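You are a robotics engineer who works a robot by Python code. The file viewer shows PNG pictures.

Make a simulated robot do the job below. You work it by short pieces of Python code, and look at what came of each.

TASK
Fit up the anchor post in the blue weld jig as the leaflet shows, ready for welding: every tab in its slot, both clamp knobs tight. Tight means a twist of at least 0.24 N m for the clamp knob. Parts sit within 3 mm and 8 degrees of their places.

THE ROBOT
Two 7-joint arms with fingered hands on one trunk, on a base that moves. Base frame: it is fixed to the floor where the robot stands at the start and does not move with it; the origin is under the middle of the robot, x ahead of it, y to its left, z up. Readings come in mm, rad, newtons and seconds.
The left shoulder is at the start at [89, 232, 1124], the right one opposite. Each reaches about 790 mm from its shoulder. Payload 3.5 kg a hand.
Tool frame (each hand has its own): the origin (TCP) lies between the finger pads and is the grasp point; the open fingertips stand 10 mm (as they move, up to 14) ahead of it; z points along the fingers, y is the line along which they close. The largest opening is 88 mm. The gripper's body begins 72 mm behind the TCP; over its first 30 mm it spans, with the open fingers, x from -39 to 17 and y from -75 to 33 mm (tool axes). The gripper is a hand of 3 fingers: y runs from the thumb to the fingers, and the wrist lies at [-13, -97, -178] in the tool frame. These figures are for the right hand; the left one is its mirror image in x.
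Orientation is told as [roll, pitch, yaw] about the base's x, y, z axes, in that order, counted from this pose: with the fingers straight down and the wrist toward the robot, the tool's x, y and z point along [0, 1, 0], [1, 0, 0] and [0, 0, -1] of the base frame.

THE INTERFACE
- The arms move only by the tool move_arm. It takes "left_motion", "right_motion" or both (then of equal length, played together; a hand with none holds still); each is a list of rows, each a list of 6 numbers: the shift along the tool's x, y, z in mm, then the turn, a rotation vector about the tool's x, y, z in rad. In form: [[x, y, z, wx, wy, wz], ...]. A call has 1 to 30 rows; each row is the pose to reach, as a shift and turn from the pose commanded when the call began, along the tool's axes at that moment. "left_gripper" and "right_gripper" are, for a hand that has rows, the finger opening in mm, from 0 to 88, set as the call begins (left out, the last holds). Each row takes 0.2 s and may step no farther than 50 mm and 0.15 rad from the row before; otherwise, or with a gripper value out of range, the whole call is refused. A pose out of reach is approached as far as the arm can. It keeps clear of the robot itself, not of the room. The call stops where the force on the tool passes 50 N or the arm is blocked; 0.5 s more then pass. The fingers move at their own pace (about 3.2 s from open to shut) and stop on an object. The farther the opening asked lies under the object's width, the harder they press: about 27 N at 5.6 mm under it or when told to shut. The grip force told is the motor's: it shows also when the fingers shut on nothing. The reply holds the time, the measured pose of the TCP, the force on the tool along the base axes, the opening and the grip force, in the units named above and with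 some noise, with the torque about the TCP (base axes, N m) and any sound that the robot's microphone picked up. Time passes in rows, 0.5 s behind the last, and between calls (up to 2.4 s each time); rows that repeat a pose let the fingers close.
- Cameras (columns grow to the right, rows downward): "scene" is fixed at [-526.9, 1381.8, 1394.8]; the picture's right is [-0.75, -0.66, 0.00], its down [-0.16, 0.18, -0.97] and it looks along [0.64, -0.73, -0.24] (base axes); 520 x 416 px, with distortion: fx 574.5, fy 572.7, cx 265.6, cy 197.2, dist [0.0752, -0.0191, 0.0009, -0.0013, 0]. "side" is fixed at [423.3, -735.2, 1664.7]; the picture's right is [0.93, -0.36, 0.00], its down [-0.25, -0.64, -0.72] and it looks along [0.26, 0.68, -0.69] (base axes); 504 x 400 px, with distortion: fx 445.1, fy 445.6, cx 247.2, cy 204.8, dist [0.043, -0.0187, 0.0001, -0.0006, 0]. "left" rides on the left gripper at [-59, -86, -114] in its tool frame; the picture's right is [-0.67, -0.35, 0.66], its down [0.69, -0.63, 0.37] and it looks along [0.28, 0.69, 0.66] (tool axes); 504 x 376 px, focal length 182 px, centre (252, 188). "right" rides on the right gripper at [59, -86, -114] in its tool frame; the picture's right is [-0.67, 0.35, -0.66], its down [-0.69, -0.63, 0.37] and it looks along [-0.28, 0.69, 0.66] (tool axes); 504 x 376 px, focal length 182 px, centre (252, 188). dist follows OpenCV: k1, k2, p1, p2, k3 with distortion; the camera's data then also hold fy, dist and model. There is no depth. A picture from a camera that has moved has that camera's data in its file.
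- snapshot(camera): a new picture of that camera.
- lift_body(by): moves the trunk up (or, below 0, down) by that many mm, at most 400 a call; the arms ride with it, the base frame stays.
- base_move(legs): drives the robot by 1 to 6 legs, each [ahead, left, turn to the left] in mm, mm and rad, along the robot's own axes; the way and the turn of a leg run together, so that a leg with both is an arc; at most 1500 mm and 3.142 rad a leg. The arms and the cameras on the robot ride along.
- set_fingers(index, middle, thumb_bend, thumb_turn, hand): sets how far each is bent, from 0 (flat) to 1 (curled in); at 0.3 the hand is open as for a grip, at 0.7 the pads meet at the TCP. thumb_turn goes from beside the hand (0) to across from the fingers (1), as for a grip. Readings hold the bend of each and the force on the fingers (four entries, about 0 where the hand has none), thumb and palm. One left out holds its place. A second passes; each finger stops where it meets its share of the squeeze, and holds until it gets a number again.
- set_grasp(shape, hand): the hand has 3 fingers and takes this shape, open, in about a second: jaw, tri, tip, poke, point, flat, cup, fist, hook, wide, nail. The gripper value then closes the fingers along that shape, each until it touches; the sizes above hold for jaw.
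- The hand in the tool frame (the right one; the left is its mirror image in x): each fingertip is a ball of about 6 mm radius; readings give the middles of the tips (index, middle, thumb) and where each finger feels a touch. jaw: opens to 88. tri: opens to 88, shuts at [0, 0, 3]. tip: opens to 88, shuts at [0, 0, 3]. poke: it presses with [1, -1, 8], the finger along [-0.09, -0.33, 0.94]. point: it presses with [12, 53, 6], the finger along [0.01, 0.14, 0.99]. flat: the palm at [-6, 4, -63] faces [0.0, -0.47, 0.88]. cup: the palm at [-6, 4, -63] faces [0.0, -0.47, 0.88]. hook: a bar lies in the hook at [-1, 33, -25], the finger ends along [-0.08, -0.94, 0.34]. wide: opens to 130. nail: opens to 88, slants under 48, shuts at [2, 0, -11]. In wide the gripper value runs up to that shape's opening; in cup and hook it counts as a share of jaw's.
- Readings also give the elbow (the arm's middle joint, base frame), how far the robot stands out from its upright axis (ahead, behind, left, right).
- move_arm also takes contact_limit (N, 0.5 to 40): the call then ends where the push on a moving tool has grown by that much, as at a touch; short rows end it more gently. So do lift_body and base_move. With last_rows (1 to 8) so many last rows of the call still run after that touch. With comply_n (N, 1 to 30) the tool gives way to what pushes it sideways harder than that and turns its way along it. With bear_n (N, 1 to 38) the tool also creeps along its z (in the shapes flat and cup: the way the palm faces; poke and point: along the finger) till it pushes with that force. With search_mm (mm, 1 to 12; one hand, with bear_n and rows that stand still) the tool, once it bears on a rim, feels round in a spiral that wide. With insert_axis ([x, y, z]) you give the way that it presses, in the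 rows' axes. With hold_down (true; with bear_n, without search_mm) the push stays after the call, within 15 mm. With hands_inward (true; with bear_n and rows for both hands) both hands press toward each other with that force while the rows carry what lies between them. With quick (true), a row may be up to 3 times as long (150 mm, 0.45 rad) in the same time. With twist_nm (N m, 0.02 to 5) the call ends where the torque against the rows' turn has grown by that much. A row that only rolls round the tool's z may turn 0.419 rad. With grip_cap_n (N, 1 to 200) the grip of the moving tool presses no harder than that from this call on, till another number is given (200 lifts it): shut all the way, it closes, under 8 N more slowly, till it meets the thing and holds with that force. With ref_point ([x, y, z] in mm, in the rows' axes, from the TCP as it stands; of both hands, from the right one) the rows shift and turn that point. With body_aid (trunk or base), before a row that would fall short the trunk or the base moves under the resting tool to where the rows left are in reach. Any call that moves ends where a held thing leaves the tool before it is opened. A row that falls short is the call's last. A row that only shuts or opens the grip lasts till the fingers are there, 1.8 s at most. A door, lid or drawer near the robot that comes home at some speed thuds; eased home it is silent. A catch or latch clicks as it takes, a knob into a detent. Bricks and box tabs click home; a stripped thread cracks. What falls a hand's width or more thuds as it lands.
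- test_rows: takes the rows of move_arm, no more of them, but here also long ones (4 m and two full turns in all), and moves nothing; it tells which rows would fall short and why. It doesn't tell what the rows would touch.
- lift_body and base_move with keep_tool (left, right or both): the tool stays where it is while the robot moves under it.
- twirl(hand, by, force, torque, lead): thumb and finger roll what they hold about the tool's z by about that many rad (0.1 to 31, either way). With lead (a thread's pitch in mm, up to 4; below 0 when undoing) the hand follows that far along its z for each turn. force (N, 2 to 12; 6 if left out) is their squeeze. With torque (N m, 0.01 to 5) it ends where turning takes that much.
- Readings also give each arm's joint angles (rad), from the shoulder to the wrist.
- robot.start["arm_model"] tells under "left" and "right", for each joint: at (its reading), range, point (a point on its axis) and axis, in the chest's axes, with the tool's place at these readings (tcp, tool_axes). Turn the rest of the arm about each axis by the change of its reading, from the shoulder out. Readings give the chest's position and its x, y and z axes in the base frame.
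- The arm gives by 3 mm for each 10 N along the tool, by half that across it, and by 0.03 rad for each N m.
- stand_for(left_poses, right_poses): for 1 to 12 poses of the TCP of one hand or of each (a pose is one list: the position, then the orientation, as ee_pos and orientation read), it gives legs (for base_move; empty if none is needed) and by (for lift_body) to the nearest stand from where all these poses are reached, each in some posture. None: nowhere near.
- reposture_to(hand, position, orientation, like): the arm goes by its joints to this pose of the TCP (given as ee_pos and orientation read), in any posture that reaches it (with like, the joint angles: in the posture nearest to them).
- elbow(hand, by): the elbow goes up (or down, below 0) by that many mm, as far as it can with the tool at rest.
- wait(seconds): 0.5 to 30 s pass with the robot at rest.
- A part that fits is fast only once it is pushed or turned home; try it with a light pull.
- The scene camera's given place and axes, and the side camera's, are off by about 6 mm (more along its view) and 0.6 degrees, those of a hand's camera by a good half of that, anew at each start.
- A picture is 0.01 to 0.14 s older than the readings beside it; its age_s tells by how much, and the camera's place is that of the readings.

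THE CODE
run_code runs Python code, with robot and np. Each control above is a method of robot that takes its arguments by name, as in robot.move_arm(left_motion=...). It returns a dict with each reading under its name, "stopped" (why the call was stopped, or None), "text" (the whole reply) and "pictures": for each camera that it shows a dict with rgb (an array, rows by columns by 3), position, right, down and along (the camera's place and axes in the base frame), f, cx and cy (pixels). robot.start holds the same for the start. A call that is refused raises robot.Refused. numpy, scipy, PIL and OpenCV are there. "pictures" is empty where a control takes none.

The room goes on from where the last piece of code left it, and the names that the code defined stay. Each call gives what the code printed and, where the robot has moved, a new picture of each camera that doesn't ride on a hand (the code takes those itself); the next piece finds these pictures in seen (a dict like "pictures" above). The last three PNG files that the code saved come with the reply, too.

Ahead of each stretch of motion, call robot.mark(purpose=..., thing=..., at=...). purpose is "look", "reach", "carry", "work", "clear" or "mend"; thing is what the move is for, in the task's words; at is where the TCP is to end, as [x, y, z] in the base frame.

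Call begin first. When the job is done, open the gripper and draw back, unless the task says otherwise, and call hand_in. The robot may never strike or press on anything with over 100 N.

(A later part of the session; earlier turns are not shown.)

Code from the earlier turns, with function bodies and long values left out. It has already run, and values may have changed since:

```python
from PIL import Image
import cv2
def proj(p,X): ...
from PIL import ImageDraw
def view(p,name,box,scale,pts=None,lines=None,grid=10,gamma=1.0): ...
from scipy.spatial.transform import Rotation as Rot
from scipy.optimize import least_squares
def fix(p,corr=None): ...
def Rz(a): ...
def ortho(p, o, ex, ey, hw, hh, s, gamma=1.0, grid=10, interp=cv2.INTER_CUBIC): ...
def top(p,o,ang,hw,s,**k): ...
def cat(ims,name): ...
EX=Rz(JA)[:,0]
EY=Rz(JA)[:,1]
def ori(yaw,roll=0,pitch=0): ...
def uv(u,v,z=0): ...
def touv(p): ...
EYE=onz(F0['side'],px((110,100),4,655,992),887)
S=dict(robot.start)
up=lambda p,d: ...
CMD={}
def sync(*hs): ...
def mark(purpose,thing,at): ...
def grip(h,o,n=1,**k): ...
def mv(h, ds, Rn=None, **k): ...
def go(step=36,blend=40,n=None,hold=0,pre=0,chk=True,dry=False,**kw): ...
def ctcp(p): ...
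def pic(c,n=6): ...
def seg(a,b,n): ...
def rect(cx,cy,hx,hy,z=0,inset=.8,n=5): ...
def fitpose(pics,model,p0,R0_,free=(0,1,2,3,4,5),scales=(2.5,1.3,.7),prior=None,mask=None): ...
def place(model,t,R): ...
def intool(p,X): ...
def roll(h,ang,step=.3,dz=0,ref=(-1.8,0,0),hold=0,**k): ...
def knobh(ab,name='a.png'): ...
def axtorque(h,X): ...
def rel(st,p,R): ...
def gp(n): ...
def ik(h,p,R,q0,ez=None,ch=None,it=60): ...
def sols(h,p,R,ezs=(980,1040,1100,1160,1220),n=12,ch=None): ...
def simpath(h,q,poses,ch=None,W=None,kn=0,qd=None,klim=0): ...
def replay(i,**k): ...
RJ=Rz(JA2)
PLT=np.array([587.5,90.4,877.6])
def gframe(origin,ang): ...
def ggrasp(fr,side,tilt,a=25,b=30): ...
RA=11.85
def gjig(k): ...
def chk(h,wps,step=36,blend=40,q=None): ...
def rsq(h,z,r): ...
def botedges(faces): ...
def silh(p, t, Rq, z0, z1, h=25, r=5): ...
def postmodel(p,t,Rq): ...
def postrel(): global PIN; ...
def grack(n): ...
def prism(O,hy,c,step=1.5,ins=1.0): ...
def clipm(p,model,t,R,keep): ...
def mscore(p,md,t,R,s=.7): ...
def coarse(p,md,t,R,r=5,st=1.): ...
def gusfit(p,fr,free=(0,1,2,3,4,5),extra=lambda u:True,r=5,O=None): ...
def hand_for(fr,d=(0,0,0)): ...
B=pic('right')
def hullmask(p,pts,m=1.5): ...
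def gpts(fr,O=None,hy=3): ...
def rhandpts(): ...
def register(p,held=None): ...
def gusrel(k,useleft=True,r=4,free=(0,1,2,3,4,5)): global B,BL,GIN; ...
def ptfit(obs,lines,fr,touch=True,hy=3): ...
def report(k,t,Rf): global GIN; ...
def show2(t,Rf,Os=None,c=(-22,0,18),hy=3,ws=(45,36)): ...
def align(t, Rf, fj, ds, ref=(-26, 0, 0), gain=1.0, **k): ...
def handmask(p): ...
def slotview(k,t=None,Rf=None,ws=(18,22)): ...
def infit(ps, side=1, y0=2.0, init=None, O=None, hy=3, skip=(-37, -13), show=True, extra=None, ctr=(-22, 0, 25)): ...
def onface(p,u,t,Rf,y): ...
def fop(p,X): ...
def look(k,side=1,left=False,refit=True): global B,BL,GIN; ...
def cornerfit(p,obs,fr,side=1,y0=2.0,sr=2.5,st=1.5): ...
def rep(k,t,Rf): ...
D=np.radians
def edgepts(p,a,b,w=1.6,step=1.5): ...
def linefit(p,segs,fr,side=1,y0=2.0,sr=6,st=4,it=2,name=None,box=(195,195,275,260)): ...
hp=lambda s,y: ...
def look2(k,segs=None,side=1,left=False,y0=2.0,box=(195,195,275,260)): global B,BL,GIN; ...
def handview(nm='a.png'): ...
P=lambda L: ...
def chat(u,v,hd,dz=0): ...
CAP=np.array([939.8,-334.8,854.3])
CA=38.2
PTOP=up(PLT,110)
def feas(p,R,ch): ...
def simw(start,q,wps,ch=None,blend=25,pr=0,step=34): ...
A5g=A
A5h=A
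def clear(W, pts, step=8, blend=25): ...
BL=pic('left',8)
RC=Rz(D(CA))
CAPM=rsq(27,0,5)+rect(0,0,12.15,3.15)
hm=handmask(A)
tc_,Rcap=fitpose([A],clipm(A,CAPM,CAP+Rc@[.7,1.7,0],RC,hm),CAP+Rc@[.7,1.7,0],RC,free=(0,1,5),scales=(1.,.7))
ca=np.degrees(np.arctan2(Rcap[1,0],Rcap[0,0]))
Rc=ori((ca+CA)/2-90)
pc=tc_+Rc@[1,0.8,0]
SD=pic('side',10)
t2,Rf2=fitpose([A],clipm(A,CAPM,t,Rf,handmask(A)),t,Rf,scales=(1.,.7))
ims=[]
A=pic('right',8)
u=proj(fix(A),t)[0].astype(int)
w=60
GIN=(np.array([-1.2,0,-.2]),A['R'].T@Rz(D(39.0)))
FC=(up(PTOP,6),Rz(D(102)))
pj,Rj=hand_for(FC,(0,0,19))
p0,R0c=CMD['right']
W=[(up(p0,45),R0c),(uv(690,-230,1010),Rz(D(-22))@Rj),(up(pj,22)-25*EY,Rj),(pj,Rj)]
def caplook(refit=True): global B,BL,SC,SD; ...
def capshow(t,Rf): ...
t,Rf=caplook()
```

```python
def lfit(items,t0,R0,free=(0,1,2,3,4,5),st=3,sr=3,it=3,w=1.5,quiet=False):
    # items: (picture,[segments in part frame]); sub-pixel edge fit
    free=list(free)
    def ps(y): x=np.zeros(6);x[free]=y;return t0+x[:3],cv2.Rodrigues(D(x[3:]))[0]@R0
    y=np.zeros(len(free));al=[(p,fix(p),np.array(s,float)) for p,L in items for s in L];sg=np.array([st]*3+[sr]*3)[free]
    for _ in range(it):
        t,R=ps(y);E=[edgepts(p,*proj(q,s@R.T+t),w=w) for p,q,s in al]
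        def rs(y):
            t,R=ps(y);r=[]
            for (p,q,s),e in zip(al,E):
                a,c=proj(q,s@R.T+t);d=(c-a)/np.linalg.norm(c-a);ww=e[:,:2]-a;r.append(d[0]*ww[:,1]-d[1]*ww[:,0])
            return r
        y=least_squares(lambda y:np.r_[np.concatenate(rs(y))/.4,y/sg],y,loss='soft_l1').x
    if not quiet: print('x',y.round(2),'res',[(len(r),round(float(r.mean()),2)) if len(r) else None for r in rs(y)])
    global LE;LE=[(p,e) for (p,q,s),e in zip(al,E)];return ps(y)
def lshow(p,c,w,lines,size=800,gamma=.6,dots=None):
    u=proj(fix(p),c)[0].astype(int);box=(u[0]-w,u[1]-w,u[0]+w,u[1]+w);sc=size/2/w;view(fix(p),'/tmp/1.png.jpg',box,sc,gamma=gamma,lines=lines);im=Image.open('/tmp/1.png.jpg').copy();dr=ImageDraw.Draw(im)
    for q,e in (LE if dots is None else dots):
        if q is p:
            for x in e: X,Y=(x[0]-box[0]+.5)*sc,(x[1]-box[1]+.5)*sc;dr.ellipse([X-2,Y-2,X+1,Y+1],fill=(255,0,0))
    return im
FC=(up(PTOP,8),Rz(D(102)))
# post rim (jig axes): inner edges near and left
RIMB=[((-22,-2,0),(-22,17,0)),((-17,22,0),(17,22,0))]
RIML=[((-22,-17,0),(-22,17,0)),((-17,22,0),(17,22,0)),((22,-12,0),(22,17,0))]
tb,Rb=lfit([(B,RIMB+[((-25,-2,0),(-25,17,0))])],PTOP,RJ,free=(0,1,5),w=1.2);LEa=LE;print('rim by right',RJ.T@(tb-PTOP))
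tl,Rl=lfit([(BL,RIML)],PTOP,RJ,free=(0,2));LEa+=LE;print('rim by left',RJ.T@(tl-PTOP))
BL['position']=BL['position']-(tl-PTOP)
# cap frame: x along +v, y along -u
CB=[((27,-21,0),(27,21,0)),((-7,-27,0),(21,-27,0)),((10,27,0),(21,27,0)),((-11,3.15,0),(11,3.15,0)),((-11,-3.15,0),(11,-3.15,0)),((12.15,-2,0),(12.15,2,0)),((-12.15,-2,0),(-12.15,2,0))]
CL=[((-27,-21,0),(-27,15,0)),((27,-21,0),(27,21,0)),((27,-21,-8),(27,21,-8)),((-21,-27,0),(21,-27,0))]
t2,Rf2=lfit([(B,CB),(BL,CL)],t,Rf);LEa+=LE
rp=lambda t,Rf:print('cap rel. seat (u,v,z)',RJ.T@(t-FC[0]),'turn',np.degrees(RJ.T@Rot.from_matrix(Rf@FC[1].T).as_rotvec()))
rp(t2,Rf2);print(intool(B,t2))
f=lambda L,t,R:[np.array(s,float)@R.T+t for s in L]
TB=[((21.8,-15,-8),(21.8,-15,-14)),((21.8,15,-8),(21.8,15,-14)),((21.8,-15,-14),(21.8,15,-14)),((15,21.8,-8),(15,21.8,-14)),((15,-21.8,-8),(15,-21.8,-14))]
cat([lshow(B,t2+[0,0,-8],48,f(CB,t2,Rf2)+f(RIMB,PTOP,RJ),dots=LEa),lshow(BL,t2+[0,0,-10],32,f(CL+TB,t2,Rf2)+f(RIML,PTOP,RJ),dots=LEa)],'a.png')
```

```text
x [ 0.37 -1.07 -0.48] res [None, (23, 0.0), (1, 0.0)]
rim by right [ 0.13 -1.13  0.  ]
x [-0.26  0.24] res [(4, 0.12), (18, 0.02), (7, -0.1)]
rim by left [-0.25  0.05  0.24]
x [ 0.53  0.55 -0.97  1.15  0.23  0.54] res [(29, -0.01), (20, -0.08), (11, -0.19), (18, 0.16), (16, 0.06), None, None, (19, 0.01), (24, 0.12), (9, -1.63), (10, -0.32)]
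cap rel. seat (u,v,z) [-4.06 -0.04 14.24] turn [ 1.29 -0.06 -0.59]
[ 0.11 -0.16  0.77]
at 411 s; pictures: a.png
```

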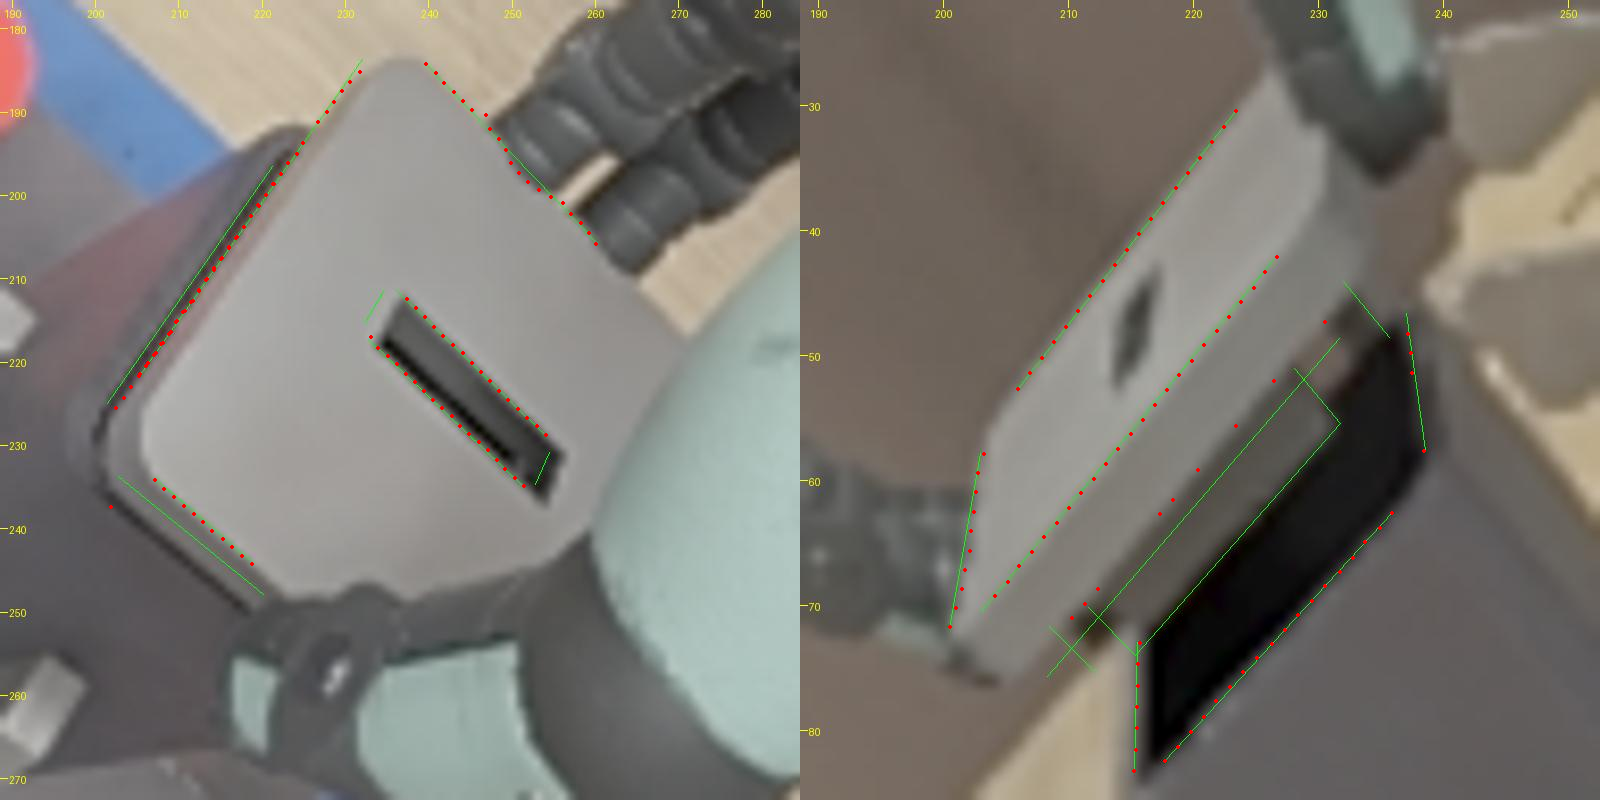

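```python
FC=(up(PTOP,6),Rz(D(102)))
CB=[((27,-21,-6),(27,21,-6)),((-7,-27,0),(21,-27,0)),((10,27,0),(21,27,0)),((10,27,-6),(21,27,-6)),((-11,3.15,0),(11,3.15,0)),((-11,-3.15,0),(11,-3.15,0)),((12.15,-2,0),(12.15,2,0)),((-12.15,-2,0),(-12.15,2,0))]
CL=[((-27,-21,0),(-27,15,0)),((27,-21,0),(27,21,0)),((27,-21,-6),(27,21,-6)),((-21,-27,0),(21,-27,0))]
t2,Rf2=lfit([(B,CB),(BL,CL)],t2-1.5*EY,Rf2,w=1.2);rp(t2,Rf2);print(intool(B,t2))
TB=[((21.8,-14,-6),(21.8,-14,-13)),((21.8,14,-6),(21.8,14,-13)),((21.8,-14,-13),(21.8,14,-13)),((14,21.8,-6),(14,21.8,-13)),((14,-21.8,-6),(14,-21.8,-13))]
cat([lshow(B,t2+[0,0,-8],48,f(CB,t2,Rf2)+f(RIMB,PTOP,RJ)),lshow(BL,t2+[0,0,-10],32,f(CL+TB,t2,Rf2)+f(RIML,PTOP,RJ))],'a.png')
top(fix(B),PTOP,D(12),32,13,gamma=.8,grid=5).save('b.png')
```

```text
x [ 0.33 -0.29 -0.47 -0.24 -0.26  0.25] res [(30, 0.02), (20, -0.06), (11, -0.09), (10, -0.2), (17, 0.17), (17, 0.1), (3, -0.21), (3, -0.34), (19, 0.03), (25, -0.06), (24, 0.09), (10, -0.17)]
cap rel. seat (u,v,z) [-3.8  -1.9  15.77] turn [ 1.01 -0.26 -0.33]
[-1.74  0.11  1.24]
at 411 s; pictures: a.png, b.png
```

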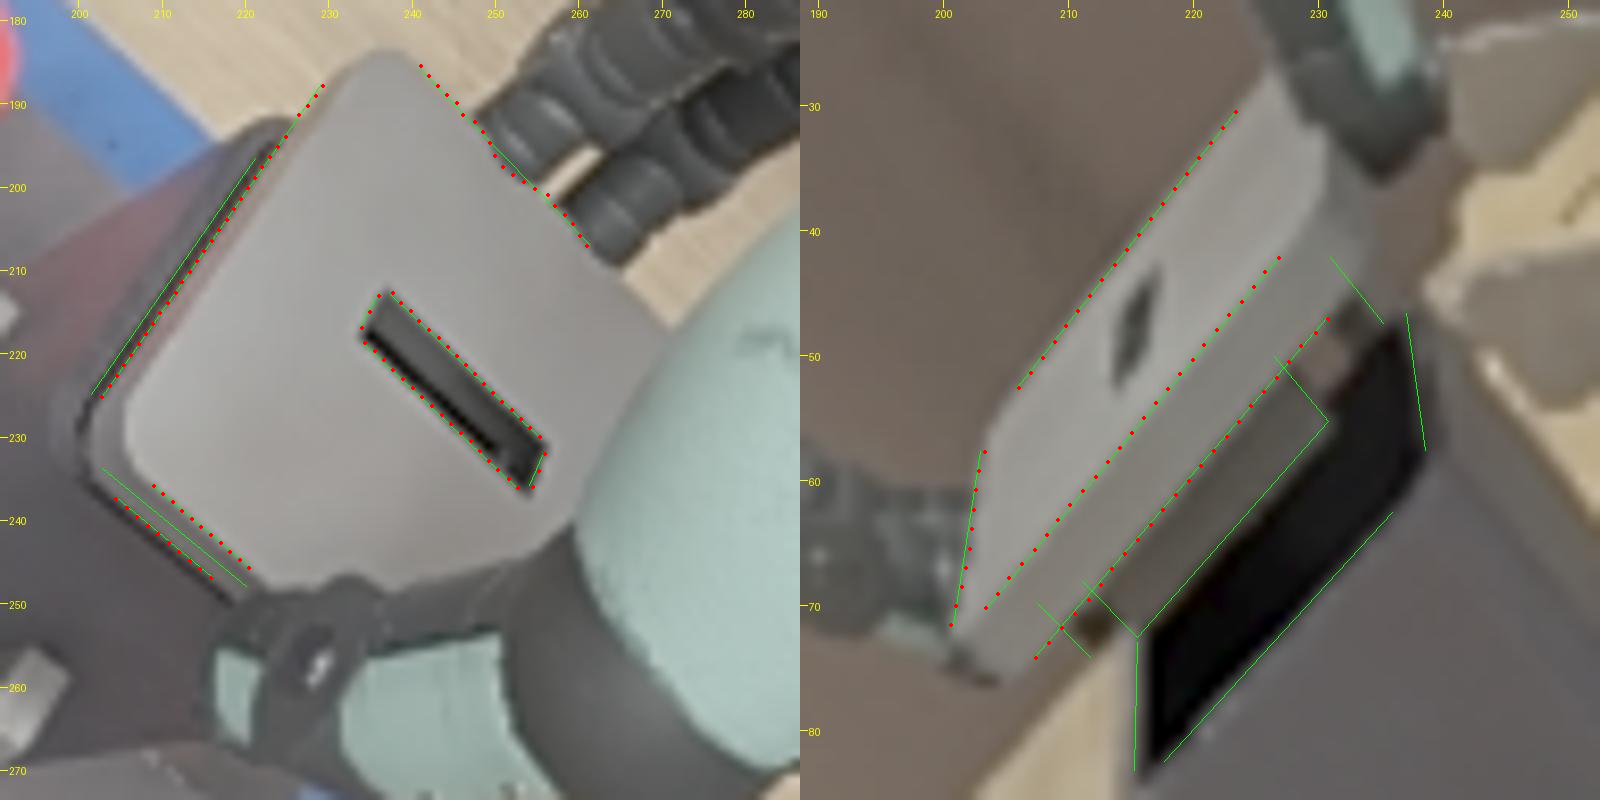

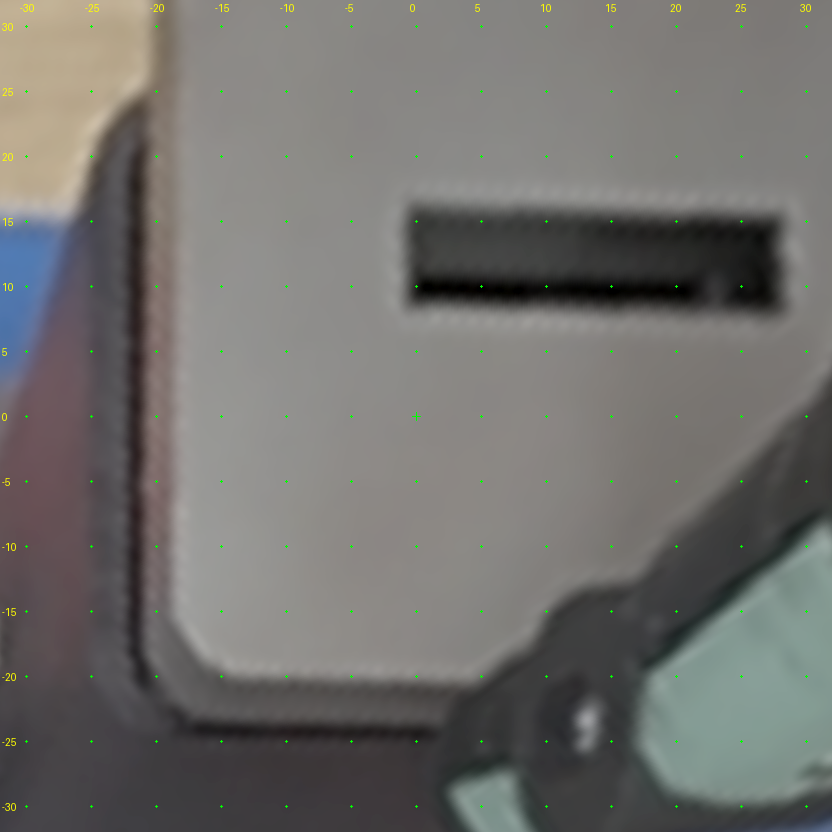

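```python
GIN=(intool(B,t2),B['R'].T@Rf2)
align(t2,Rf2,FC,[(0,0,12),(0,0,9.5)],ref=(0,0,0),gain=.8,contact_limit=3)
def caplook2():
    global B,BL
    B=pic('right',8);BL=pic('left',8)
    t,Rf=ctcp(B)+B['R']@GIN[0],B['R']@GIN[1];held=np.concatenate(place(rsq(27,0,0)+rsq(27,-6,0)+rsq(22,-14,0),t,Rf))
    register(B,held);BL.update({k:BL0[k] for k in('position','right','down','along')});t,Rf=ctcp(B)+B['R']@GIN[0],B['R']@GIN[1];rp(t,Rf)
    t,Rf=lfit([(B,CB),(BL,CL)],t,Rf,w=1.3);rp(t,Rf)
    cat([lshow(B,t+[0,0,-8],48,f(CB,t,Rf)+B['md']),lshow(BL,t+[0,0,-10],32,f(CL+TB,t,Rf)+f(RIML,PTOP,RJ))],'a.png');return t,Rf
BL0=BL
t,Rf=caplook2()
```

```text
t 411.8 stopped: None {'right_touch': [[4.7, 28.2, 3.6], [-8.5, 27.9, 3.7], [-0.5, -26.4, 3.4]], "right joints allow a turn about the tool's z of": [5.236, -1.047]}
  right [ 586.2   91.8 1005.3] [-1.2   0.34 11.92] F [-0.2, 0.5, -2.1] T [0.01, 0.02, 0.0] open 47.2 g 14.5
    tips [[5.2, 31.0, 2.7], [-8.8, 30.8, 3.8], [0.2, -29.9, 2.8]] ff [8.9, 4.6, 0.1, 0.0, 13.4, 0.1] q [2.553, 0.703, -1.646, 2.047, -2.035, 1.592, -1.742]
reg right [-1.3  -0.13 -0.25]
cap rel. seat (u,v,z) [ 0.65 -0.11 10.62] turn [-0.2  -0.08  0.08]
x [-0.23  0.1  -0.01 -0.   -0.07  0.09] res [(29, 0.04), (19, -0.14), (11, -0.05), (10, -0.25), (17, 0.2), (17, 0.08), (3, -0.17), (3, -0.2), (19, 0.01), (24, -0.05), (24, 0.07), (10, -0.2)]
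cap rel. seat (u,v,z) [ 0.44  0.03 10.61] turn [-0.22 -0.15  0.16]
at 412 s; pictures: scene, side, a.png
```

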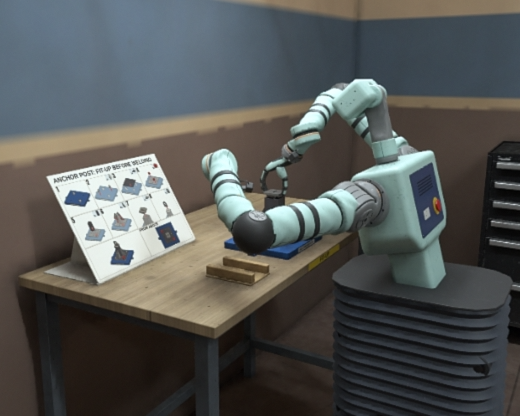

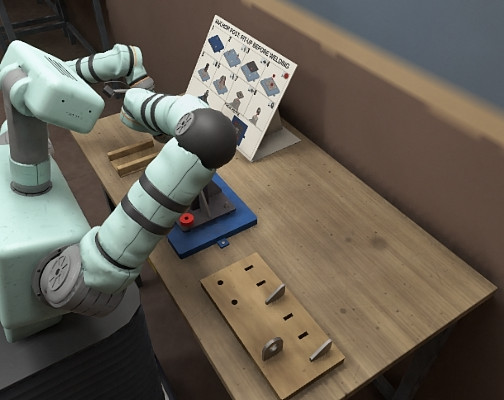

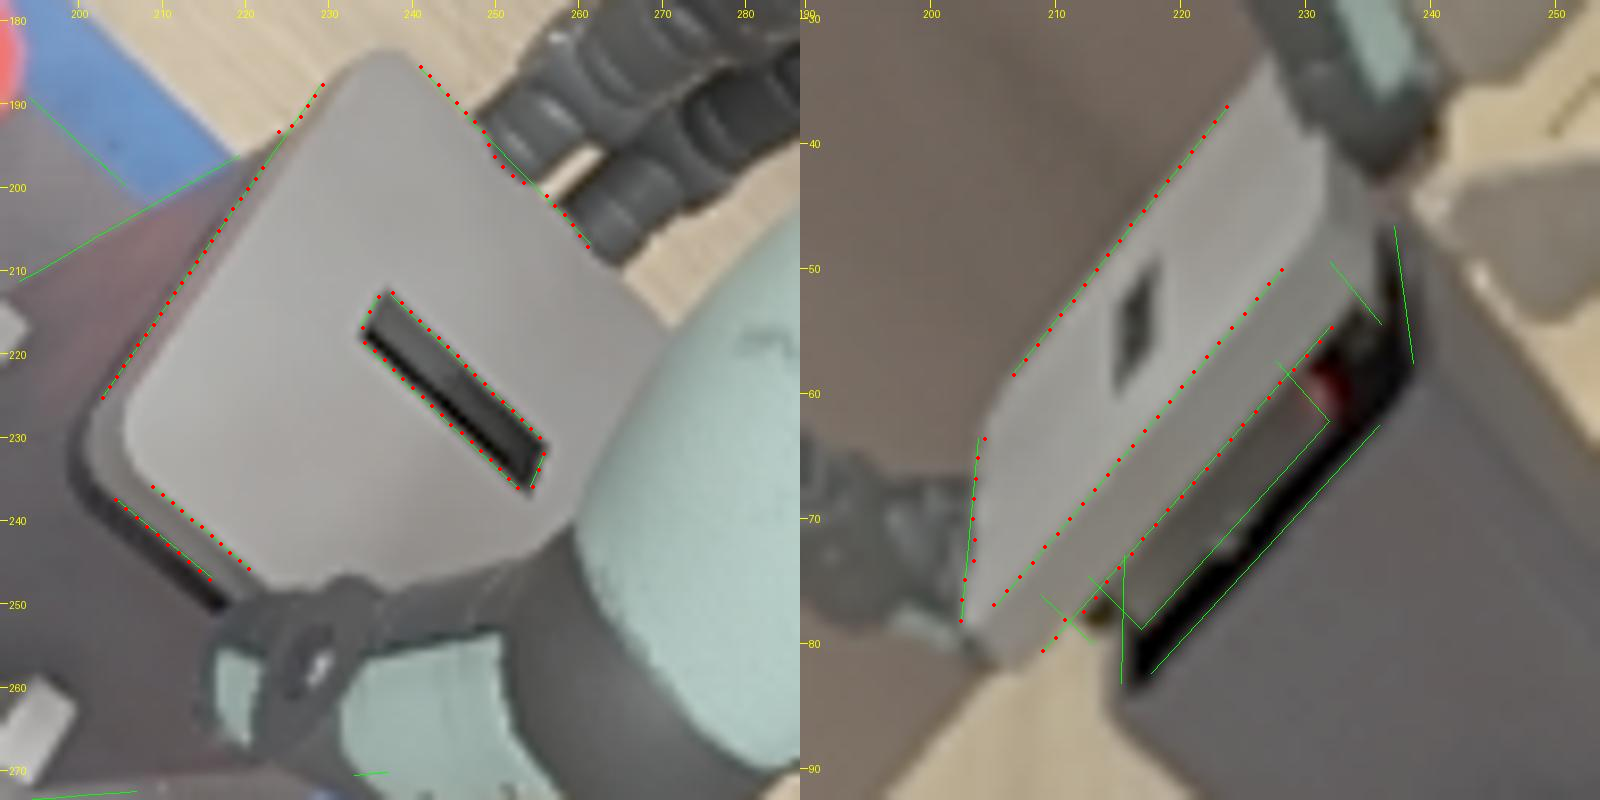

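```python
GIN=(intool(B,t),B['R'].T@Rf)
d=-0.4*EX
mv('right',[d+[0,0,-z] for z in (2,4,6,8,10,12,14)],contact_limit=6)
t,Rf=caplook2()
```

```text
t 414.1 stopped: stopped in row 7 (right hand): the force on the tool changed by as much as was asked; the commanded pose now lies on the row's line, as far along as the tool got {'right_touch': [[5.3, 28.3, 2.5], [-9.2, 27.8, 3.8], [1.2, -26.0, 2.1]], "right joints allow a turn about the tool's z of": [4.887, -1.222], 'stopped in row 7 (right hand)': "the force on the tool changed by as much as was asked; the commanded pose now lies on the row's line, as far along as the tool got"}
  right [584.7  91.6 993.7] [-1.09  0.23 11.8 ] F [0.8, 0.1, 2.3] T [-0.04, -0.03, -0.02] open 46.2 g 15.1
    tips [[5.2, 31.0, 2.7], [-9.5, 31.2, 3.5], [0.7, -30.2, 2.4]] ff [10.7, 5.3, 0.0, 0.0, 15.1, 0.1] q [2.536, 0.693, -1.656, 2.065, -2.061, 1.581, -1.705]
reg right [-1.39  0.05  0.1 ]
cap rel. seat (u,v,z) [-0.02 -0.41 -1.22] turn [-0.1  -0.27  0.05]
x [ 0.07  0.25  0.95 -0.25  0.05 -0.01] res [(30, 0.05), (20, -0.14), (11, -0.07), (10, -0.13), (18, 0.16), (17, 0.04), (3, -0.17), (3, -0.17), (18, 0.01), (23, -0.03), (23, 0.06), (10, -0.06)]
cap rel. seat (u,v,z) [ 0.09 -0.19 -0.28] turn [-0.34 -0.16  0.04]
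at 414 s; pictures: scene, side, a.png
```

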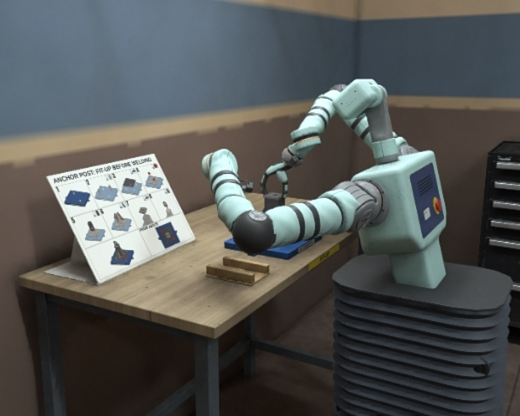

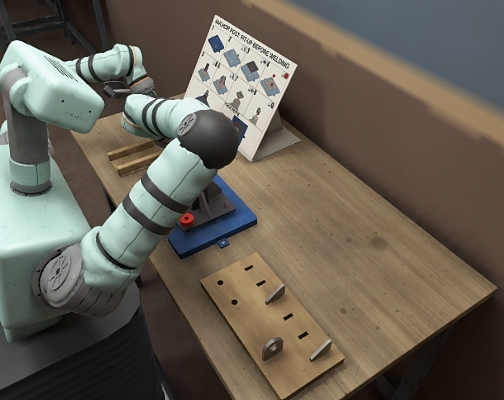

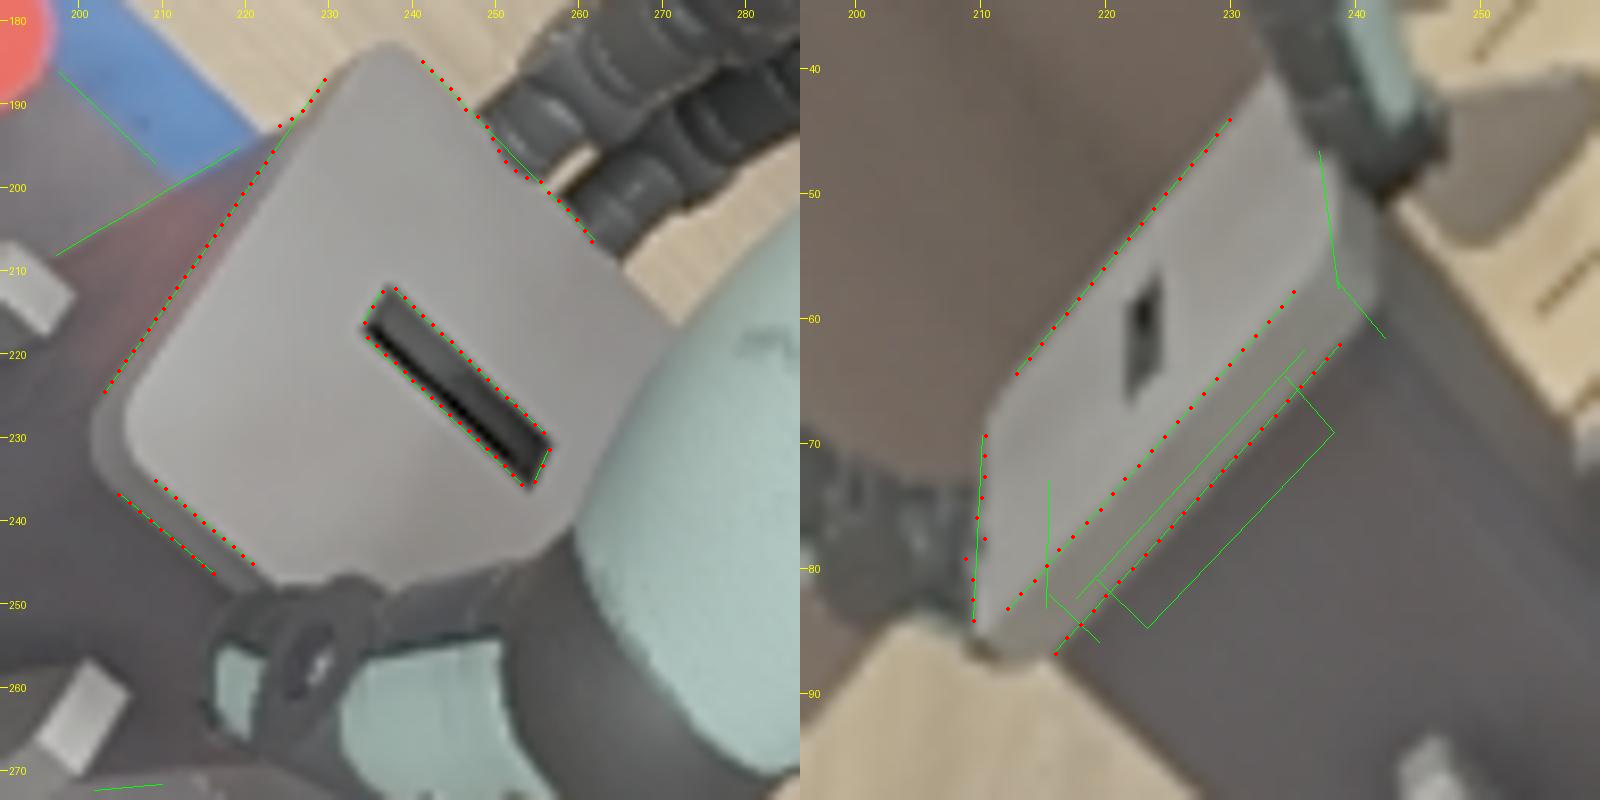

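```python
SD=pic('side',12)
ims=[]
for p,y in ((A5g,3),(A5h,3),(SD,-3),(BL,3)):
    ims.append(ortho(fix(p),EYE+y*EY,EX,[0,0,1],36,36,6.5,gamma=.7))
cat(ims,'a.png')
Image.fromarray(np.concatenate([B['rgb'],BL['rgb']],1)).resize((2016,752),Image.BICUBIC).save('b.png')
ims=[]
for p in (A5g,A5h):
    u=proj(fix(p),EYE)[0].astype(int);w=55;view(fix(p),'/tmp/1.jpg',(u[0]-w,u[1]-w,u[0]+w,u[1]+w),350/w,gamma=.7,pts=[EYE]);ims.append(Image.open('/tmp/1.jpg').copy())
cat(ims,'c.png')
```

```text
at 414 s; pictures: a.png, c.png
```

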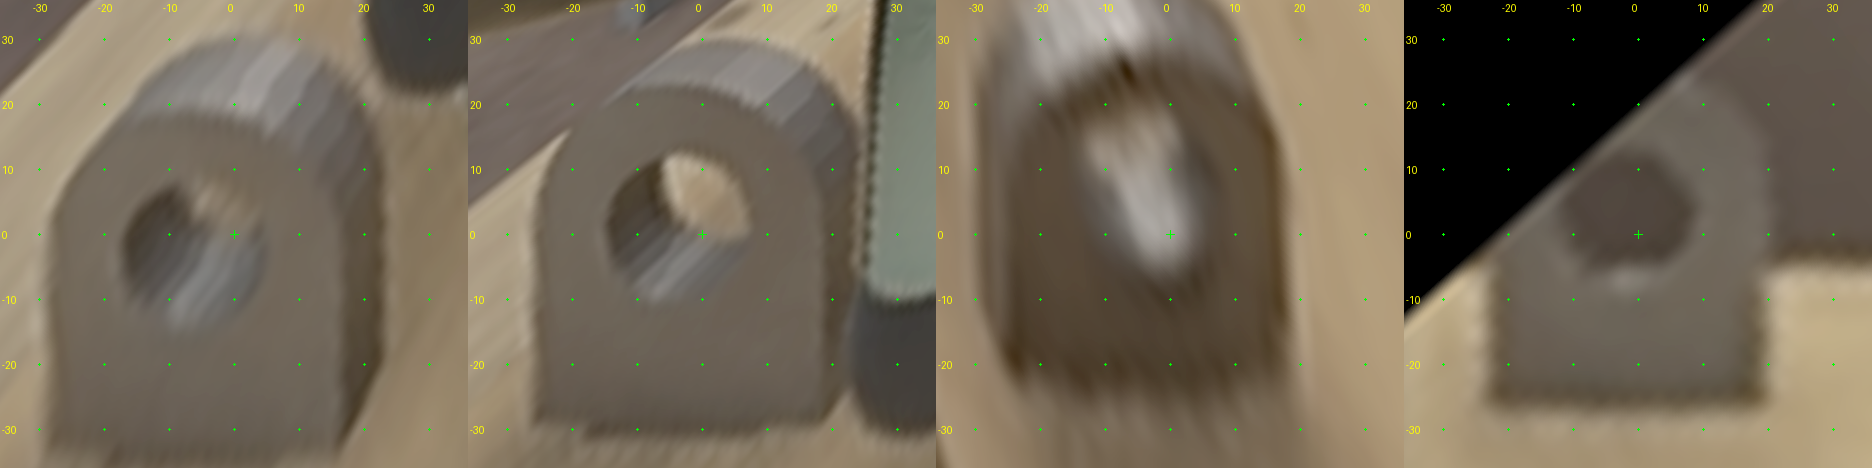

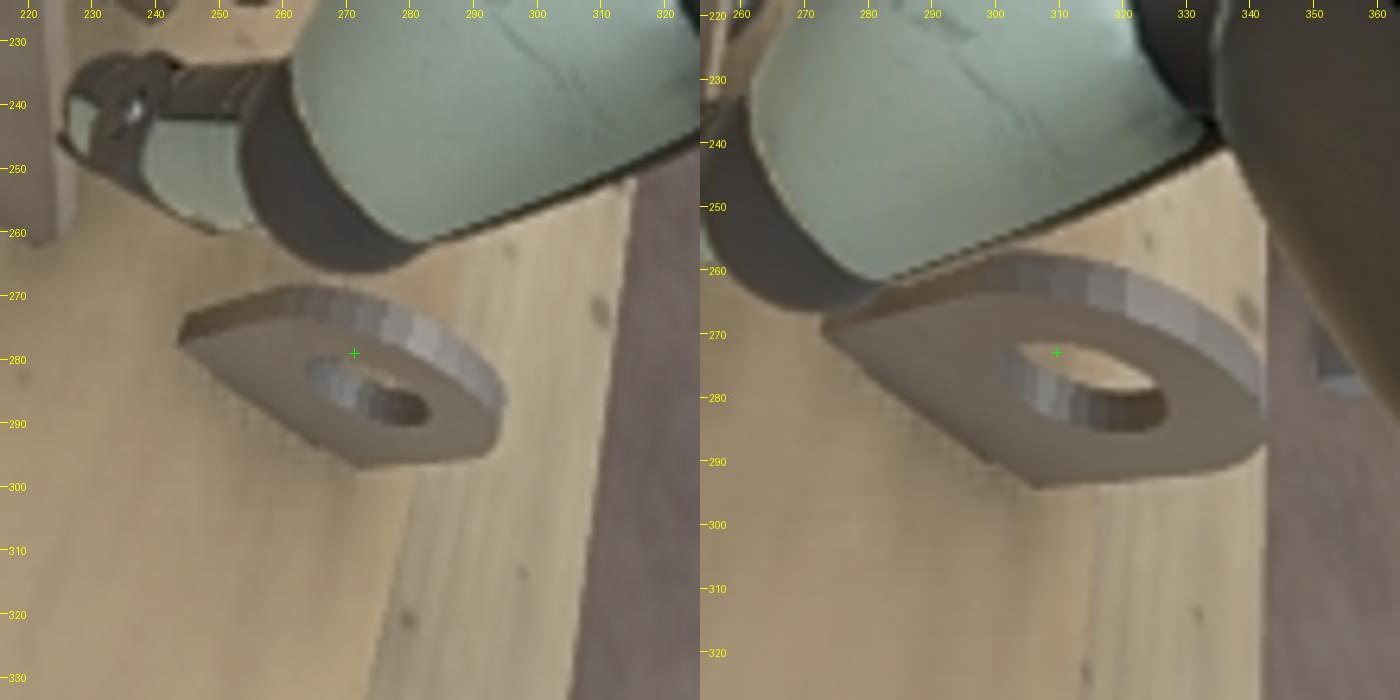

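```python
def arc(r,y,a0,a1,n): a=D(np.linspace(a0,a1,n));return np.c_[r*np.cos(a),np.full(n,y),30+r*np.sin(a)]
def eyem(c,tab=False):
    s=np.sign(c[1])*3;m=[arc(22,s,0,180,40),arc(11,s,0,350,36),seg([-22,s,1],[-22,s,29],18),seg([22,s,1],[22,s,29],18)]
    m+=[seg([-21,s,0],[-13,s,0],6),seg([13,s,0],[21,s,0],6),seg([-11,s,-6*tab],[11,s,-6*tab],14)]
    b=arc(22,-s,0,180,40);nr=b-[0,-s,30];v=((c-b)*nr).sum(1)>0
    if v.sum()>1: m.append(b[v])
    for sx in(1,-1):
        if sx*c[0]>22: m.append(seg([22*sx,-s,1],[22*sx,-s,29],18))
    return m
e0=np.r_[(EYE-1.5*EX+1.5*EY)[:2],860.2];R0e=Rz(D(RA))
ps=[A5g,A5h,SD,BL];mds={id(p):clipm(p,eyem(R0e.T@(fix(p)['position']-e0)),e0,R0e,handmask(p) if p['cam']=='right' else (lambda u:u[1]>3)) for p in ps}
te,Re=fitpose(ps,mds,e0,R0e,free=(0,1,5),scales=(1.5,1.));print(touv(te),RA)
te2,_=fitpose([A5h],mds,te,Re,scales=(1.,.7));print(touv(te2))
cat([lshow(p,te+[0,0,25],w,place(mds[id(p)],te,Re),size=470,dots=[]) for p,w in zip(ps,(35,45,20,20))],'a.png')
FE=(up(PTOP,6),Rz(D(102)))
def egrasp(fr,tilt): o,R=fr;return o+R@[1,0,15],R@Rot.from_euler('y',D(-tilt)).as_matrix()@ori(-90)
p0,R0c=CMD['right']
for tilt in (5,0,-8,-15):
    pg,Rg2=egrasp((te,R0e),tilt);pj,Rj=egrasp(FE,tilt);print(tilt)
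    W=[(up(p0,35),R0c),(uv(575,-200,1015),ori(-20)),(up(pg,80)+15*EY,Rg2),(up(pg,58),Rg2)]
    s,q=simw(CMD['right'],S['right_joint angles'],W);s,q=simw(s,q,[(pg,Rg2)])
    s,q=simw(s,q,[(up(pg,35),Rg2),(uv(575,-200,1020),Rz(D(-28))@Rj),(up(pj,30)-20*EY,Rj),(up(pj,12),Rj),(pj,Rj)])
    go(right=W+[(pg,Rg2)],blend=25,dry=True)
```

```text
fit [ 611.83 -353.05  860.2 ] [ 0.    0.   12.41] score 6.99
[ 525.88 -471.62  860.2 ] 11.85
fit [ 611.63 -354.1   858.08] [ 1.29 -2.53 11.98] score 7.62
[ 525.47 -472.61  858.08]
5
18 rows; elbow min 1142.0 end [ 305. -589. 1142.] q [ 2.83  1.97 -2.5   2.49 -2.82  2.49 -1.63] err 6.6 margin [0.1  0.59 0.07 0.   0.05 0.35 1.21]
4 rows; elbow min 1143.0 end [ 324. -583. 1156.] q [ 2.62  1.87 -2.57  2.51 -2.71  2.14 -1.24] err 1.7 margin [0.15 0.6  0.   0.   0.06 0.42 1.43]
18 rows; elbow min 1153.0 end [ 481. -328. 1292.] q [ 2.62  0.76 -1.72  2.1  -1.97  1.4  -1.61] err 18.6 margin [0.19 0.65 0.01 0.   0.13 0.55 1.3 ]
19 rows every row is in reach
right fingertips at the last pose, as now bent (base frame): [[627.0, -381.0, 870.0], [613.0, -384.0, 869.0], [610.0, -323.0, 871.0]]
0
18 rows; elbow min 1159.0 end [ 317. -583. 1159.] q [ 2.84  1.9  -2.52  2.44 -2.71  2.46 -1.63] err 0.0 margin [0.11 0.67 0.04 0.   0.15 0.38 1.21]
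4 rows; elbow min 1160.0 end [ 339. -576. 1169.] q [ 2.62  1.8  -2.57  2.46 -2.6   2.11 -1.27] err 0.4 margin [0.16 0.68 0.   0.05 0.17 0.46 1.43]
18 rows; elbow min 1167.0 end [ 484. -313. 1291.] q [ 2.62  0.71 -1.71  2.06 -1.97  1.5  -1.7 ] err 7.6 margin [0.2  0.73 0.   0.   0.24 0.58 1.21]
19 rows every row is in reach
right fingertips at the last pose, as now bent (base frame): [[627.0, -381.0, 870.0], [613.0, -384.0, 870.0], [610.0, -323.0, 871.0]]
-8
18 rows; elbow min 1185.0 end [ 337. -570. 1185.] q [ 2.81  1.78 -2.55  2.35 -2.55  2.39 -1.65] err 0.0 margin [0.13 0.79 0.02 0.06 0.31 0.44 1.21]
4 rows; elbow min 1183.0 end [ 360. -565. 1183.] q [ 2.55  1.71 -2.51  2.37 -2.47  2.11 -1.36] err 0.0 margin [0.19 0.79 0.03 0.14 0.33 0.51 1.4 ]
18 rows; elbow min 1183.0 end [ 488. -290. 1288.] q [ 2.61  0.64 -1.68  1.98 -1.99  1.66 -1.86] err 0.0 margin [0.26 0.83 0.05 0.05 0.38 0.61 1.07]
19 rows every row is in reach
right fingertips at the last pose, as now bent (base frame): [[626.0, -381.0, 869.0], [613.0, -384.0, 871.0], [610.0, -323.0, 871.0]]
-15
18 rows; elbow min 1203.0 end [ 354. -557. 1203.] q [ 2.77  1.68 -2.56  2.27 -2.43  2.36 -1.69] err 0.0 margin [0.16 0.88 0.01 0.1  0.43 0.47 1.21]
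4 rows; elbow min 1191.0 end [ 379. -554. 1191.] q [ 2.5   1.63 -2.47  2.29 -2.37  2.12 -1.44] err 0.0 margin [0.23 0.89 0.02 0.22 0.44 0.54 1.35]
18 rows; elbow min 1193.0 end [ 487. -267. 1287.] q [ 2.62  0.56 -1.69  1.91 -2.01  1.77 -1.98] err 0.0 margin [0.27 0.92 0.07 0.12 0.48 0.61 0.95]
19 rows every row is in reach
right fingertips at the last pose, as now bent (base frame): [[626.0, -382.0, 869.0], [612.0, -384.0, 872.0], [610.0, -323.0, 871.0]]
at 414 s; pictures: scene, side, a.png
```

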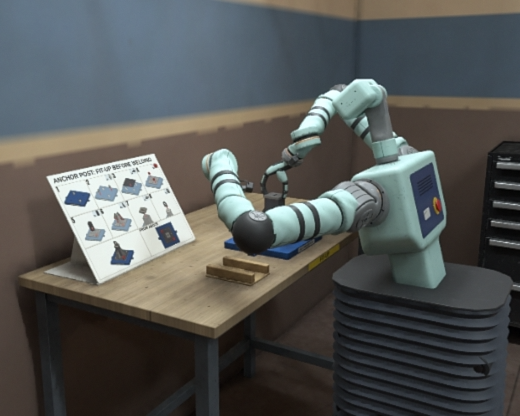

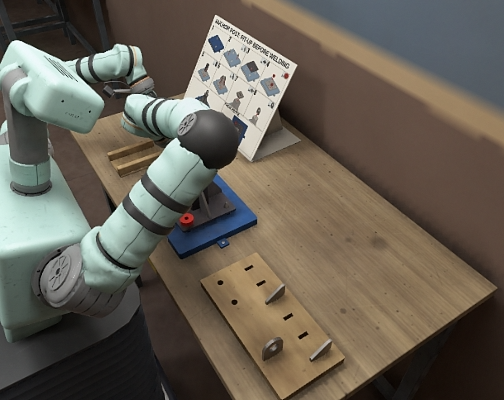

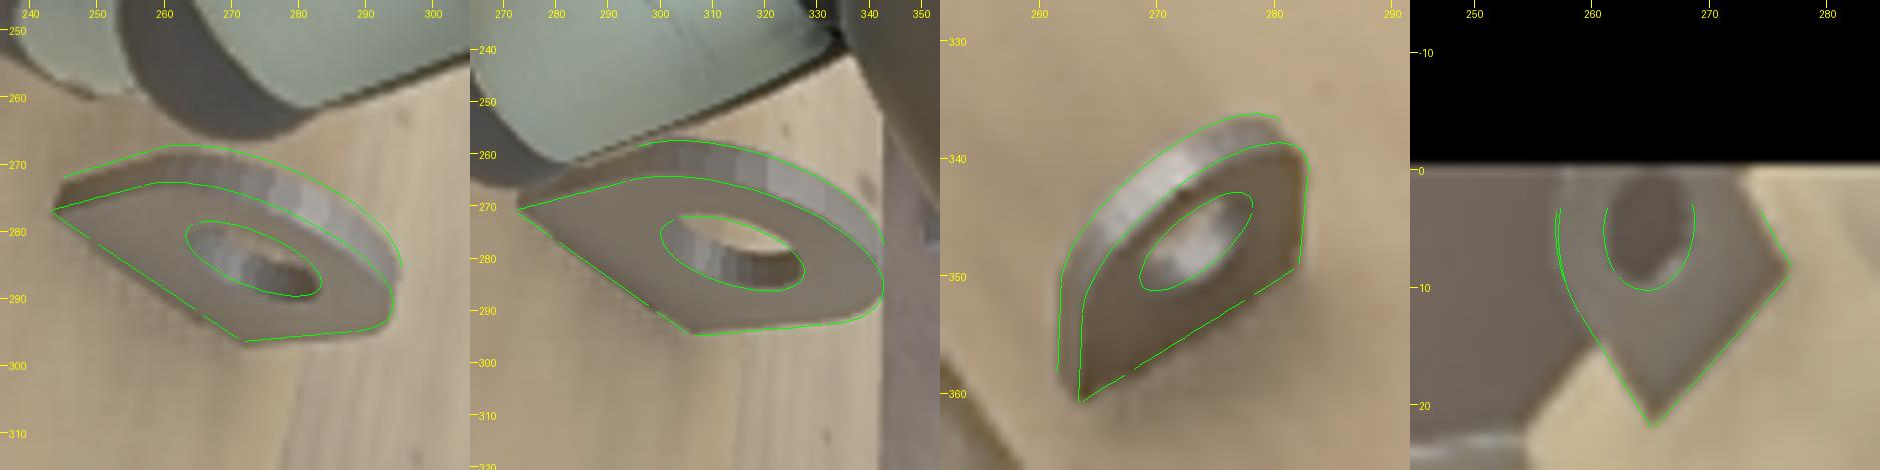

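```python
p0,R0c=CMD['right']
mark('clear','cap',up(p0,35))
grip('right',72);sync('right')
p0,R0c=CMD['right'];pg,Rg2=egrasp((te,R0e),-10)
W=[(up(p0,40),R0c),(uv(575,-200,1015),ori(-20)),(up(pg,85)+15*EY,Rg2),(up(pg,60),Rg2)]
mark('reach','eye',pg)
go(right=W,blend=25,right_gripper=20)
A=pic('right',8);md=clipm(A,eyem(R0e.T@(fix(A)['position']-te)),te,R0e,handmask(A))
t,Rf=fitpose([A],md,te+[*coarse(A,md,te,R0e,3),0],R0e,free=(0,1,5),scales=(1.,.7));print(touv(t),'tcp',touv(ctcp(A)))
BL=pic('left',8);register(BL)
cat([lshow(A,t+[0,0,25],45,place(md,t,Rf),dots=[]),lshow(BL,FC[0],35,f(CL,*FC),dots=[])],'a.png')
```

```text
t 415.2 stopped: None {'left_mean force': [0.06, 0.32, 0.32], 'right_mean force': [0.63, 0.35, 0.71], "right joints allow a turn about the tool's z of": [4.887, -1.222]}
  right [584.2  91.4 993.3] [-1.2   0.34 11.92] F [0.2, -0.1, 0.4] T [-0.01, -0.02, -0.03] open 73.3 g 0.0
    tips [[5.2, 42.0, 3.0], [-8.6, 43.1, 3.5], [0.3, -42.4, 2.9]] ff [0.0, 0.1, 0.0, 0.0, 0.0, 0.0] q [2.536, 0.691, -1.656, 2.066, -2.059, 1.581, -1.705]
t 419.6 stopped: None {"right joints allow a turn about the tool's z of": [4.363, -1.396]}
  right [ 615.1 -350.5  931.5] [ -9.74   0.11 -78.04] F [-0.2, 0.2, -0.6] T [0.04, -0.03, 0.01] open 19.2 g 0.0
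    tips [[4.5, 16.5, 3.4], [-8.6, 16.2, 2.8], [0.2, -17.5, 2.9]] ff [0.0, 0.1, 0.0, 0.0, 0.1, 0.0] q [2.581, 1.775, -2.3, 2.337, -2.573, 2.456, -1.703]
   err right [ 2.29  2.34 -3.7 ] [ 0.17 -0.23  0.11]
fit [ 612.59 -351.98  860.2 ] [ 0.   0.  12.6] score 6.45
[ 526.84 -470.73  860.2 ] tcp [ 529.42 -469.42  931.9 ]
reg left [ 0.   -0.55 -2.64]
at 420 s; pictures: scene, side, a.png
```

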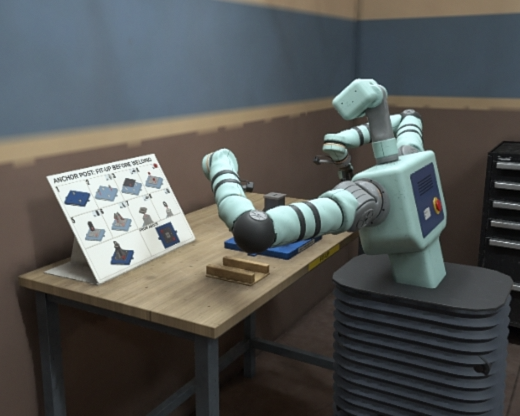

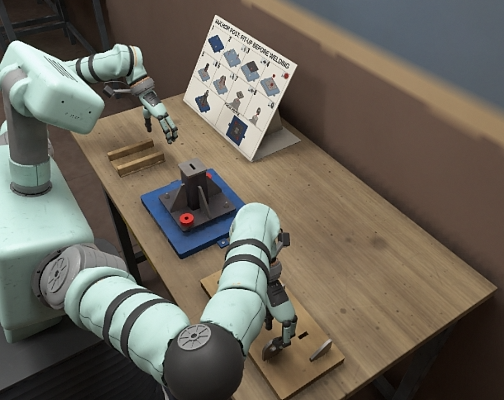

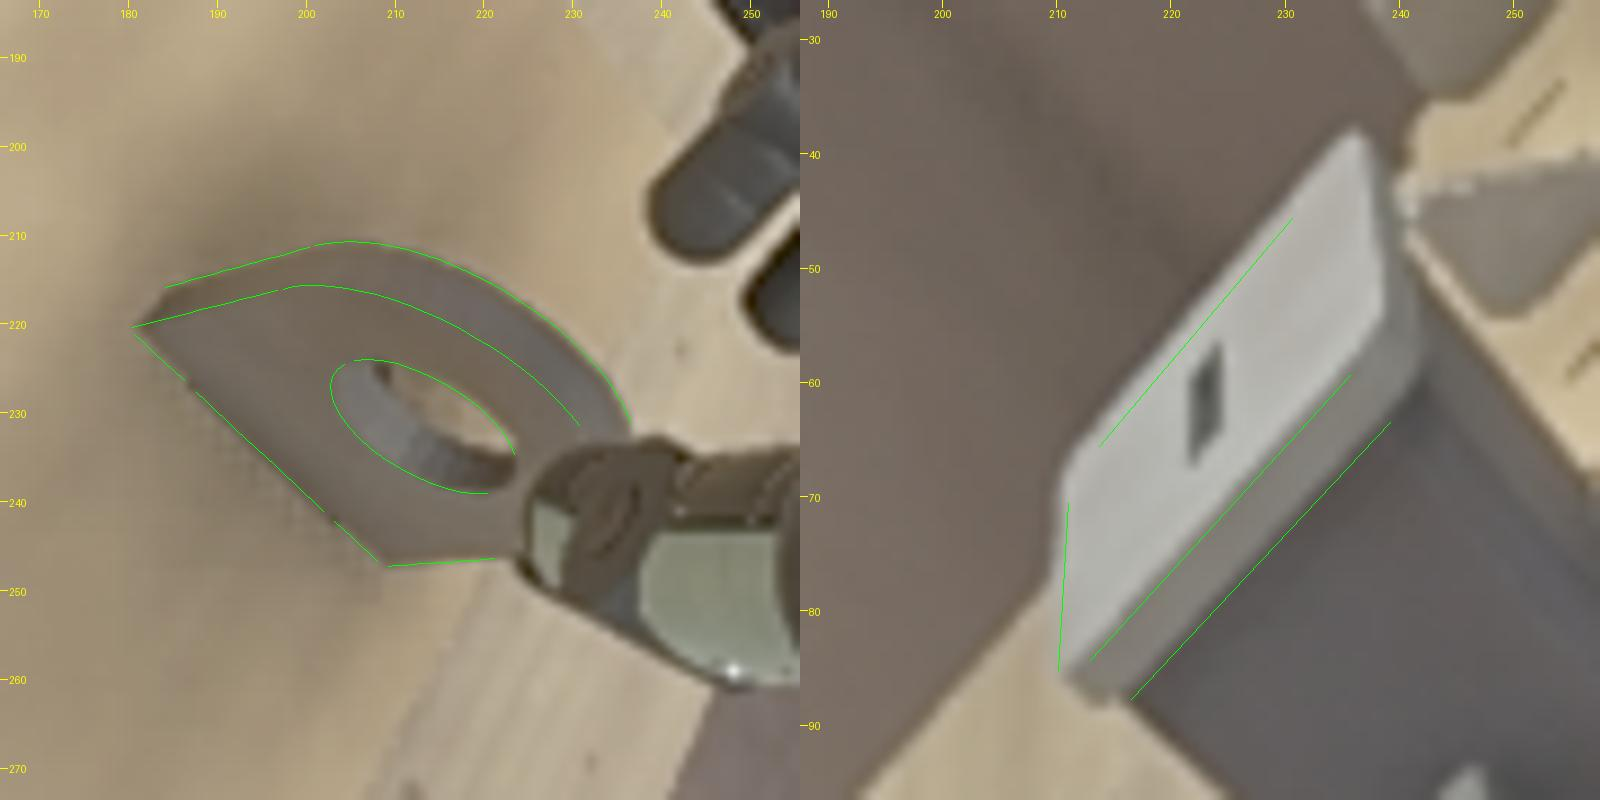

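```python
pg=uv(527.5,-472.2,874.3)
go(right=[(up(pg,45),Rg2),(pg,Rg2)],step=26,blend=8,contact_limit=5)
A=pic('right',8);md=clipm(A,eyem(R0e.T@(fix(A)['position']-t)),t,Rf,handmask(A))
t,Rf=fitpose([A],md,t+[*coarse(A,md,t,Rf,2),0],Rf,free=(0,1,5),scales=(1.,.7));print(touv(t),'tcp',touv(ctcp(A)),Rf.T@(ctcp(A)-t))
SD=pic('side',10)
cat([lshow(A,t+[0,0,25],45,place(eyem(R0e.T@(fix(A)['position']-t)),t,Rf),dots=[]),lshow(SD,t+[0,0,25],25,[],dots=[])],'a.png')
```

```text
t 422.4 stopped: None {"right joints allow a turn about the tool's z of": [4.363, -1.571]}
  right [ 613.1 -355.1  875. ] [ -9.91   0.23 -78.09] F [0.4, -0.1, -1.3] T [0.02, 0.0, 0.02] open 19.2 g 0.0
    tips [[4.5, 16.5, 3.4], [-8.6, 16.2, 2.8], [0.2, -17.5, 2.9]] ff [0.1, 0.0, 0.0, 0.0, 0.0, 0.0] q [2.351, 1.73, -2.281, 2.356, -2.512, 2.201, -1.44]
   err right [-0.43 -1.82  0.7 ] [ 0.24 -0.04  0.06]
fit [ 611.21 -353.03  860.2 ] [0.   0.   9.85] score 4.96
[ 525.28 -471.48  860.2 ] tcp [ 526.78 -473.11  874.78] [ 1.56 -1.58 14.58]
at 422 s; pictures: scene, side, a.png
```

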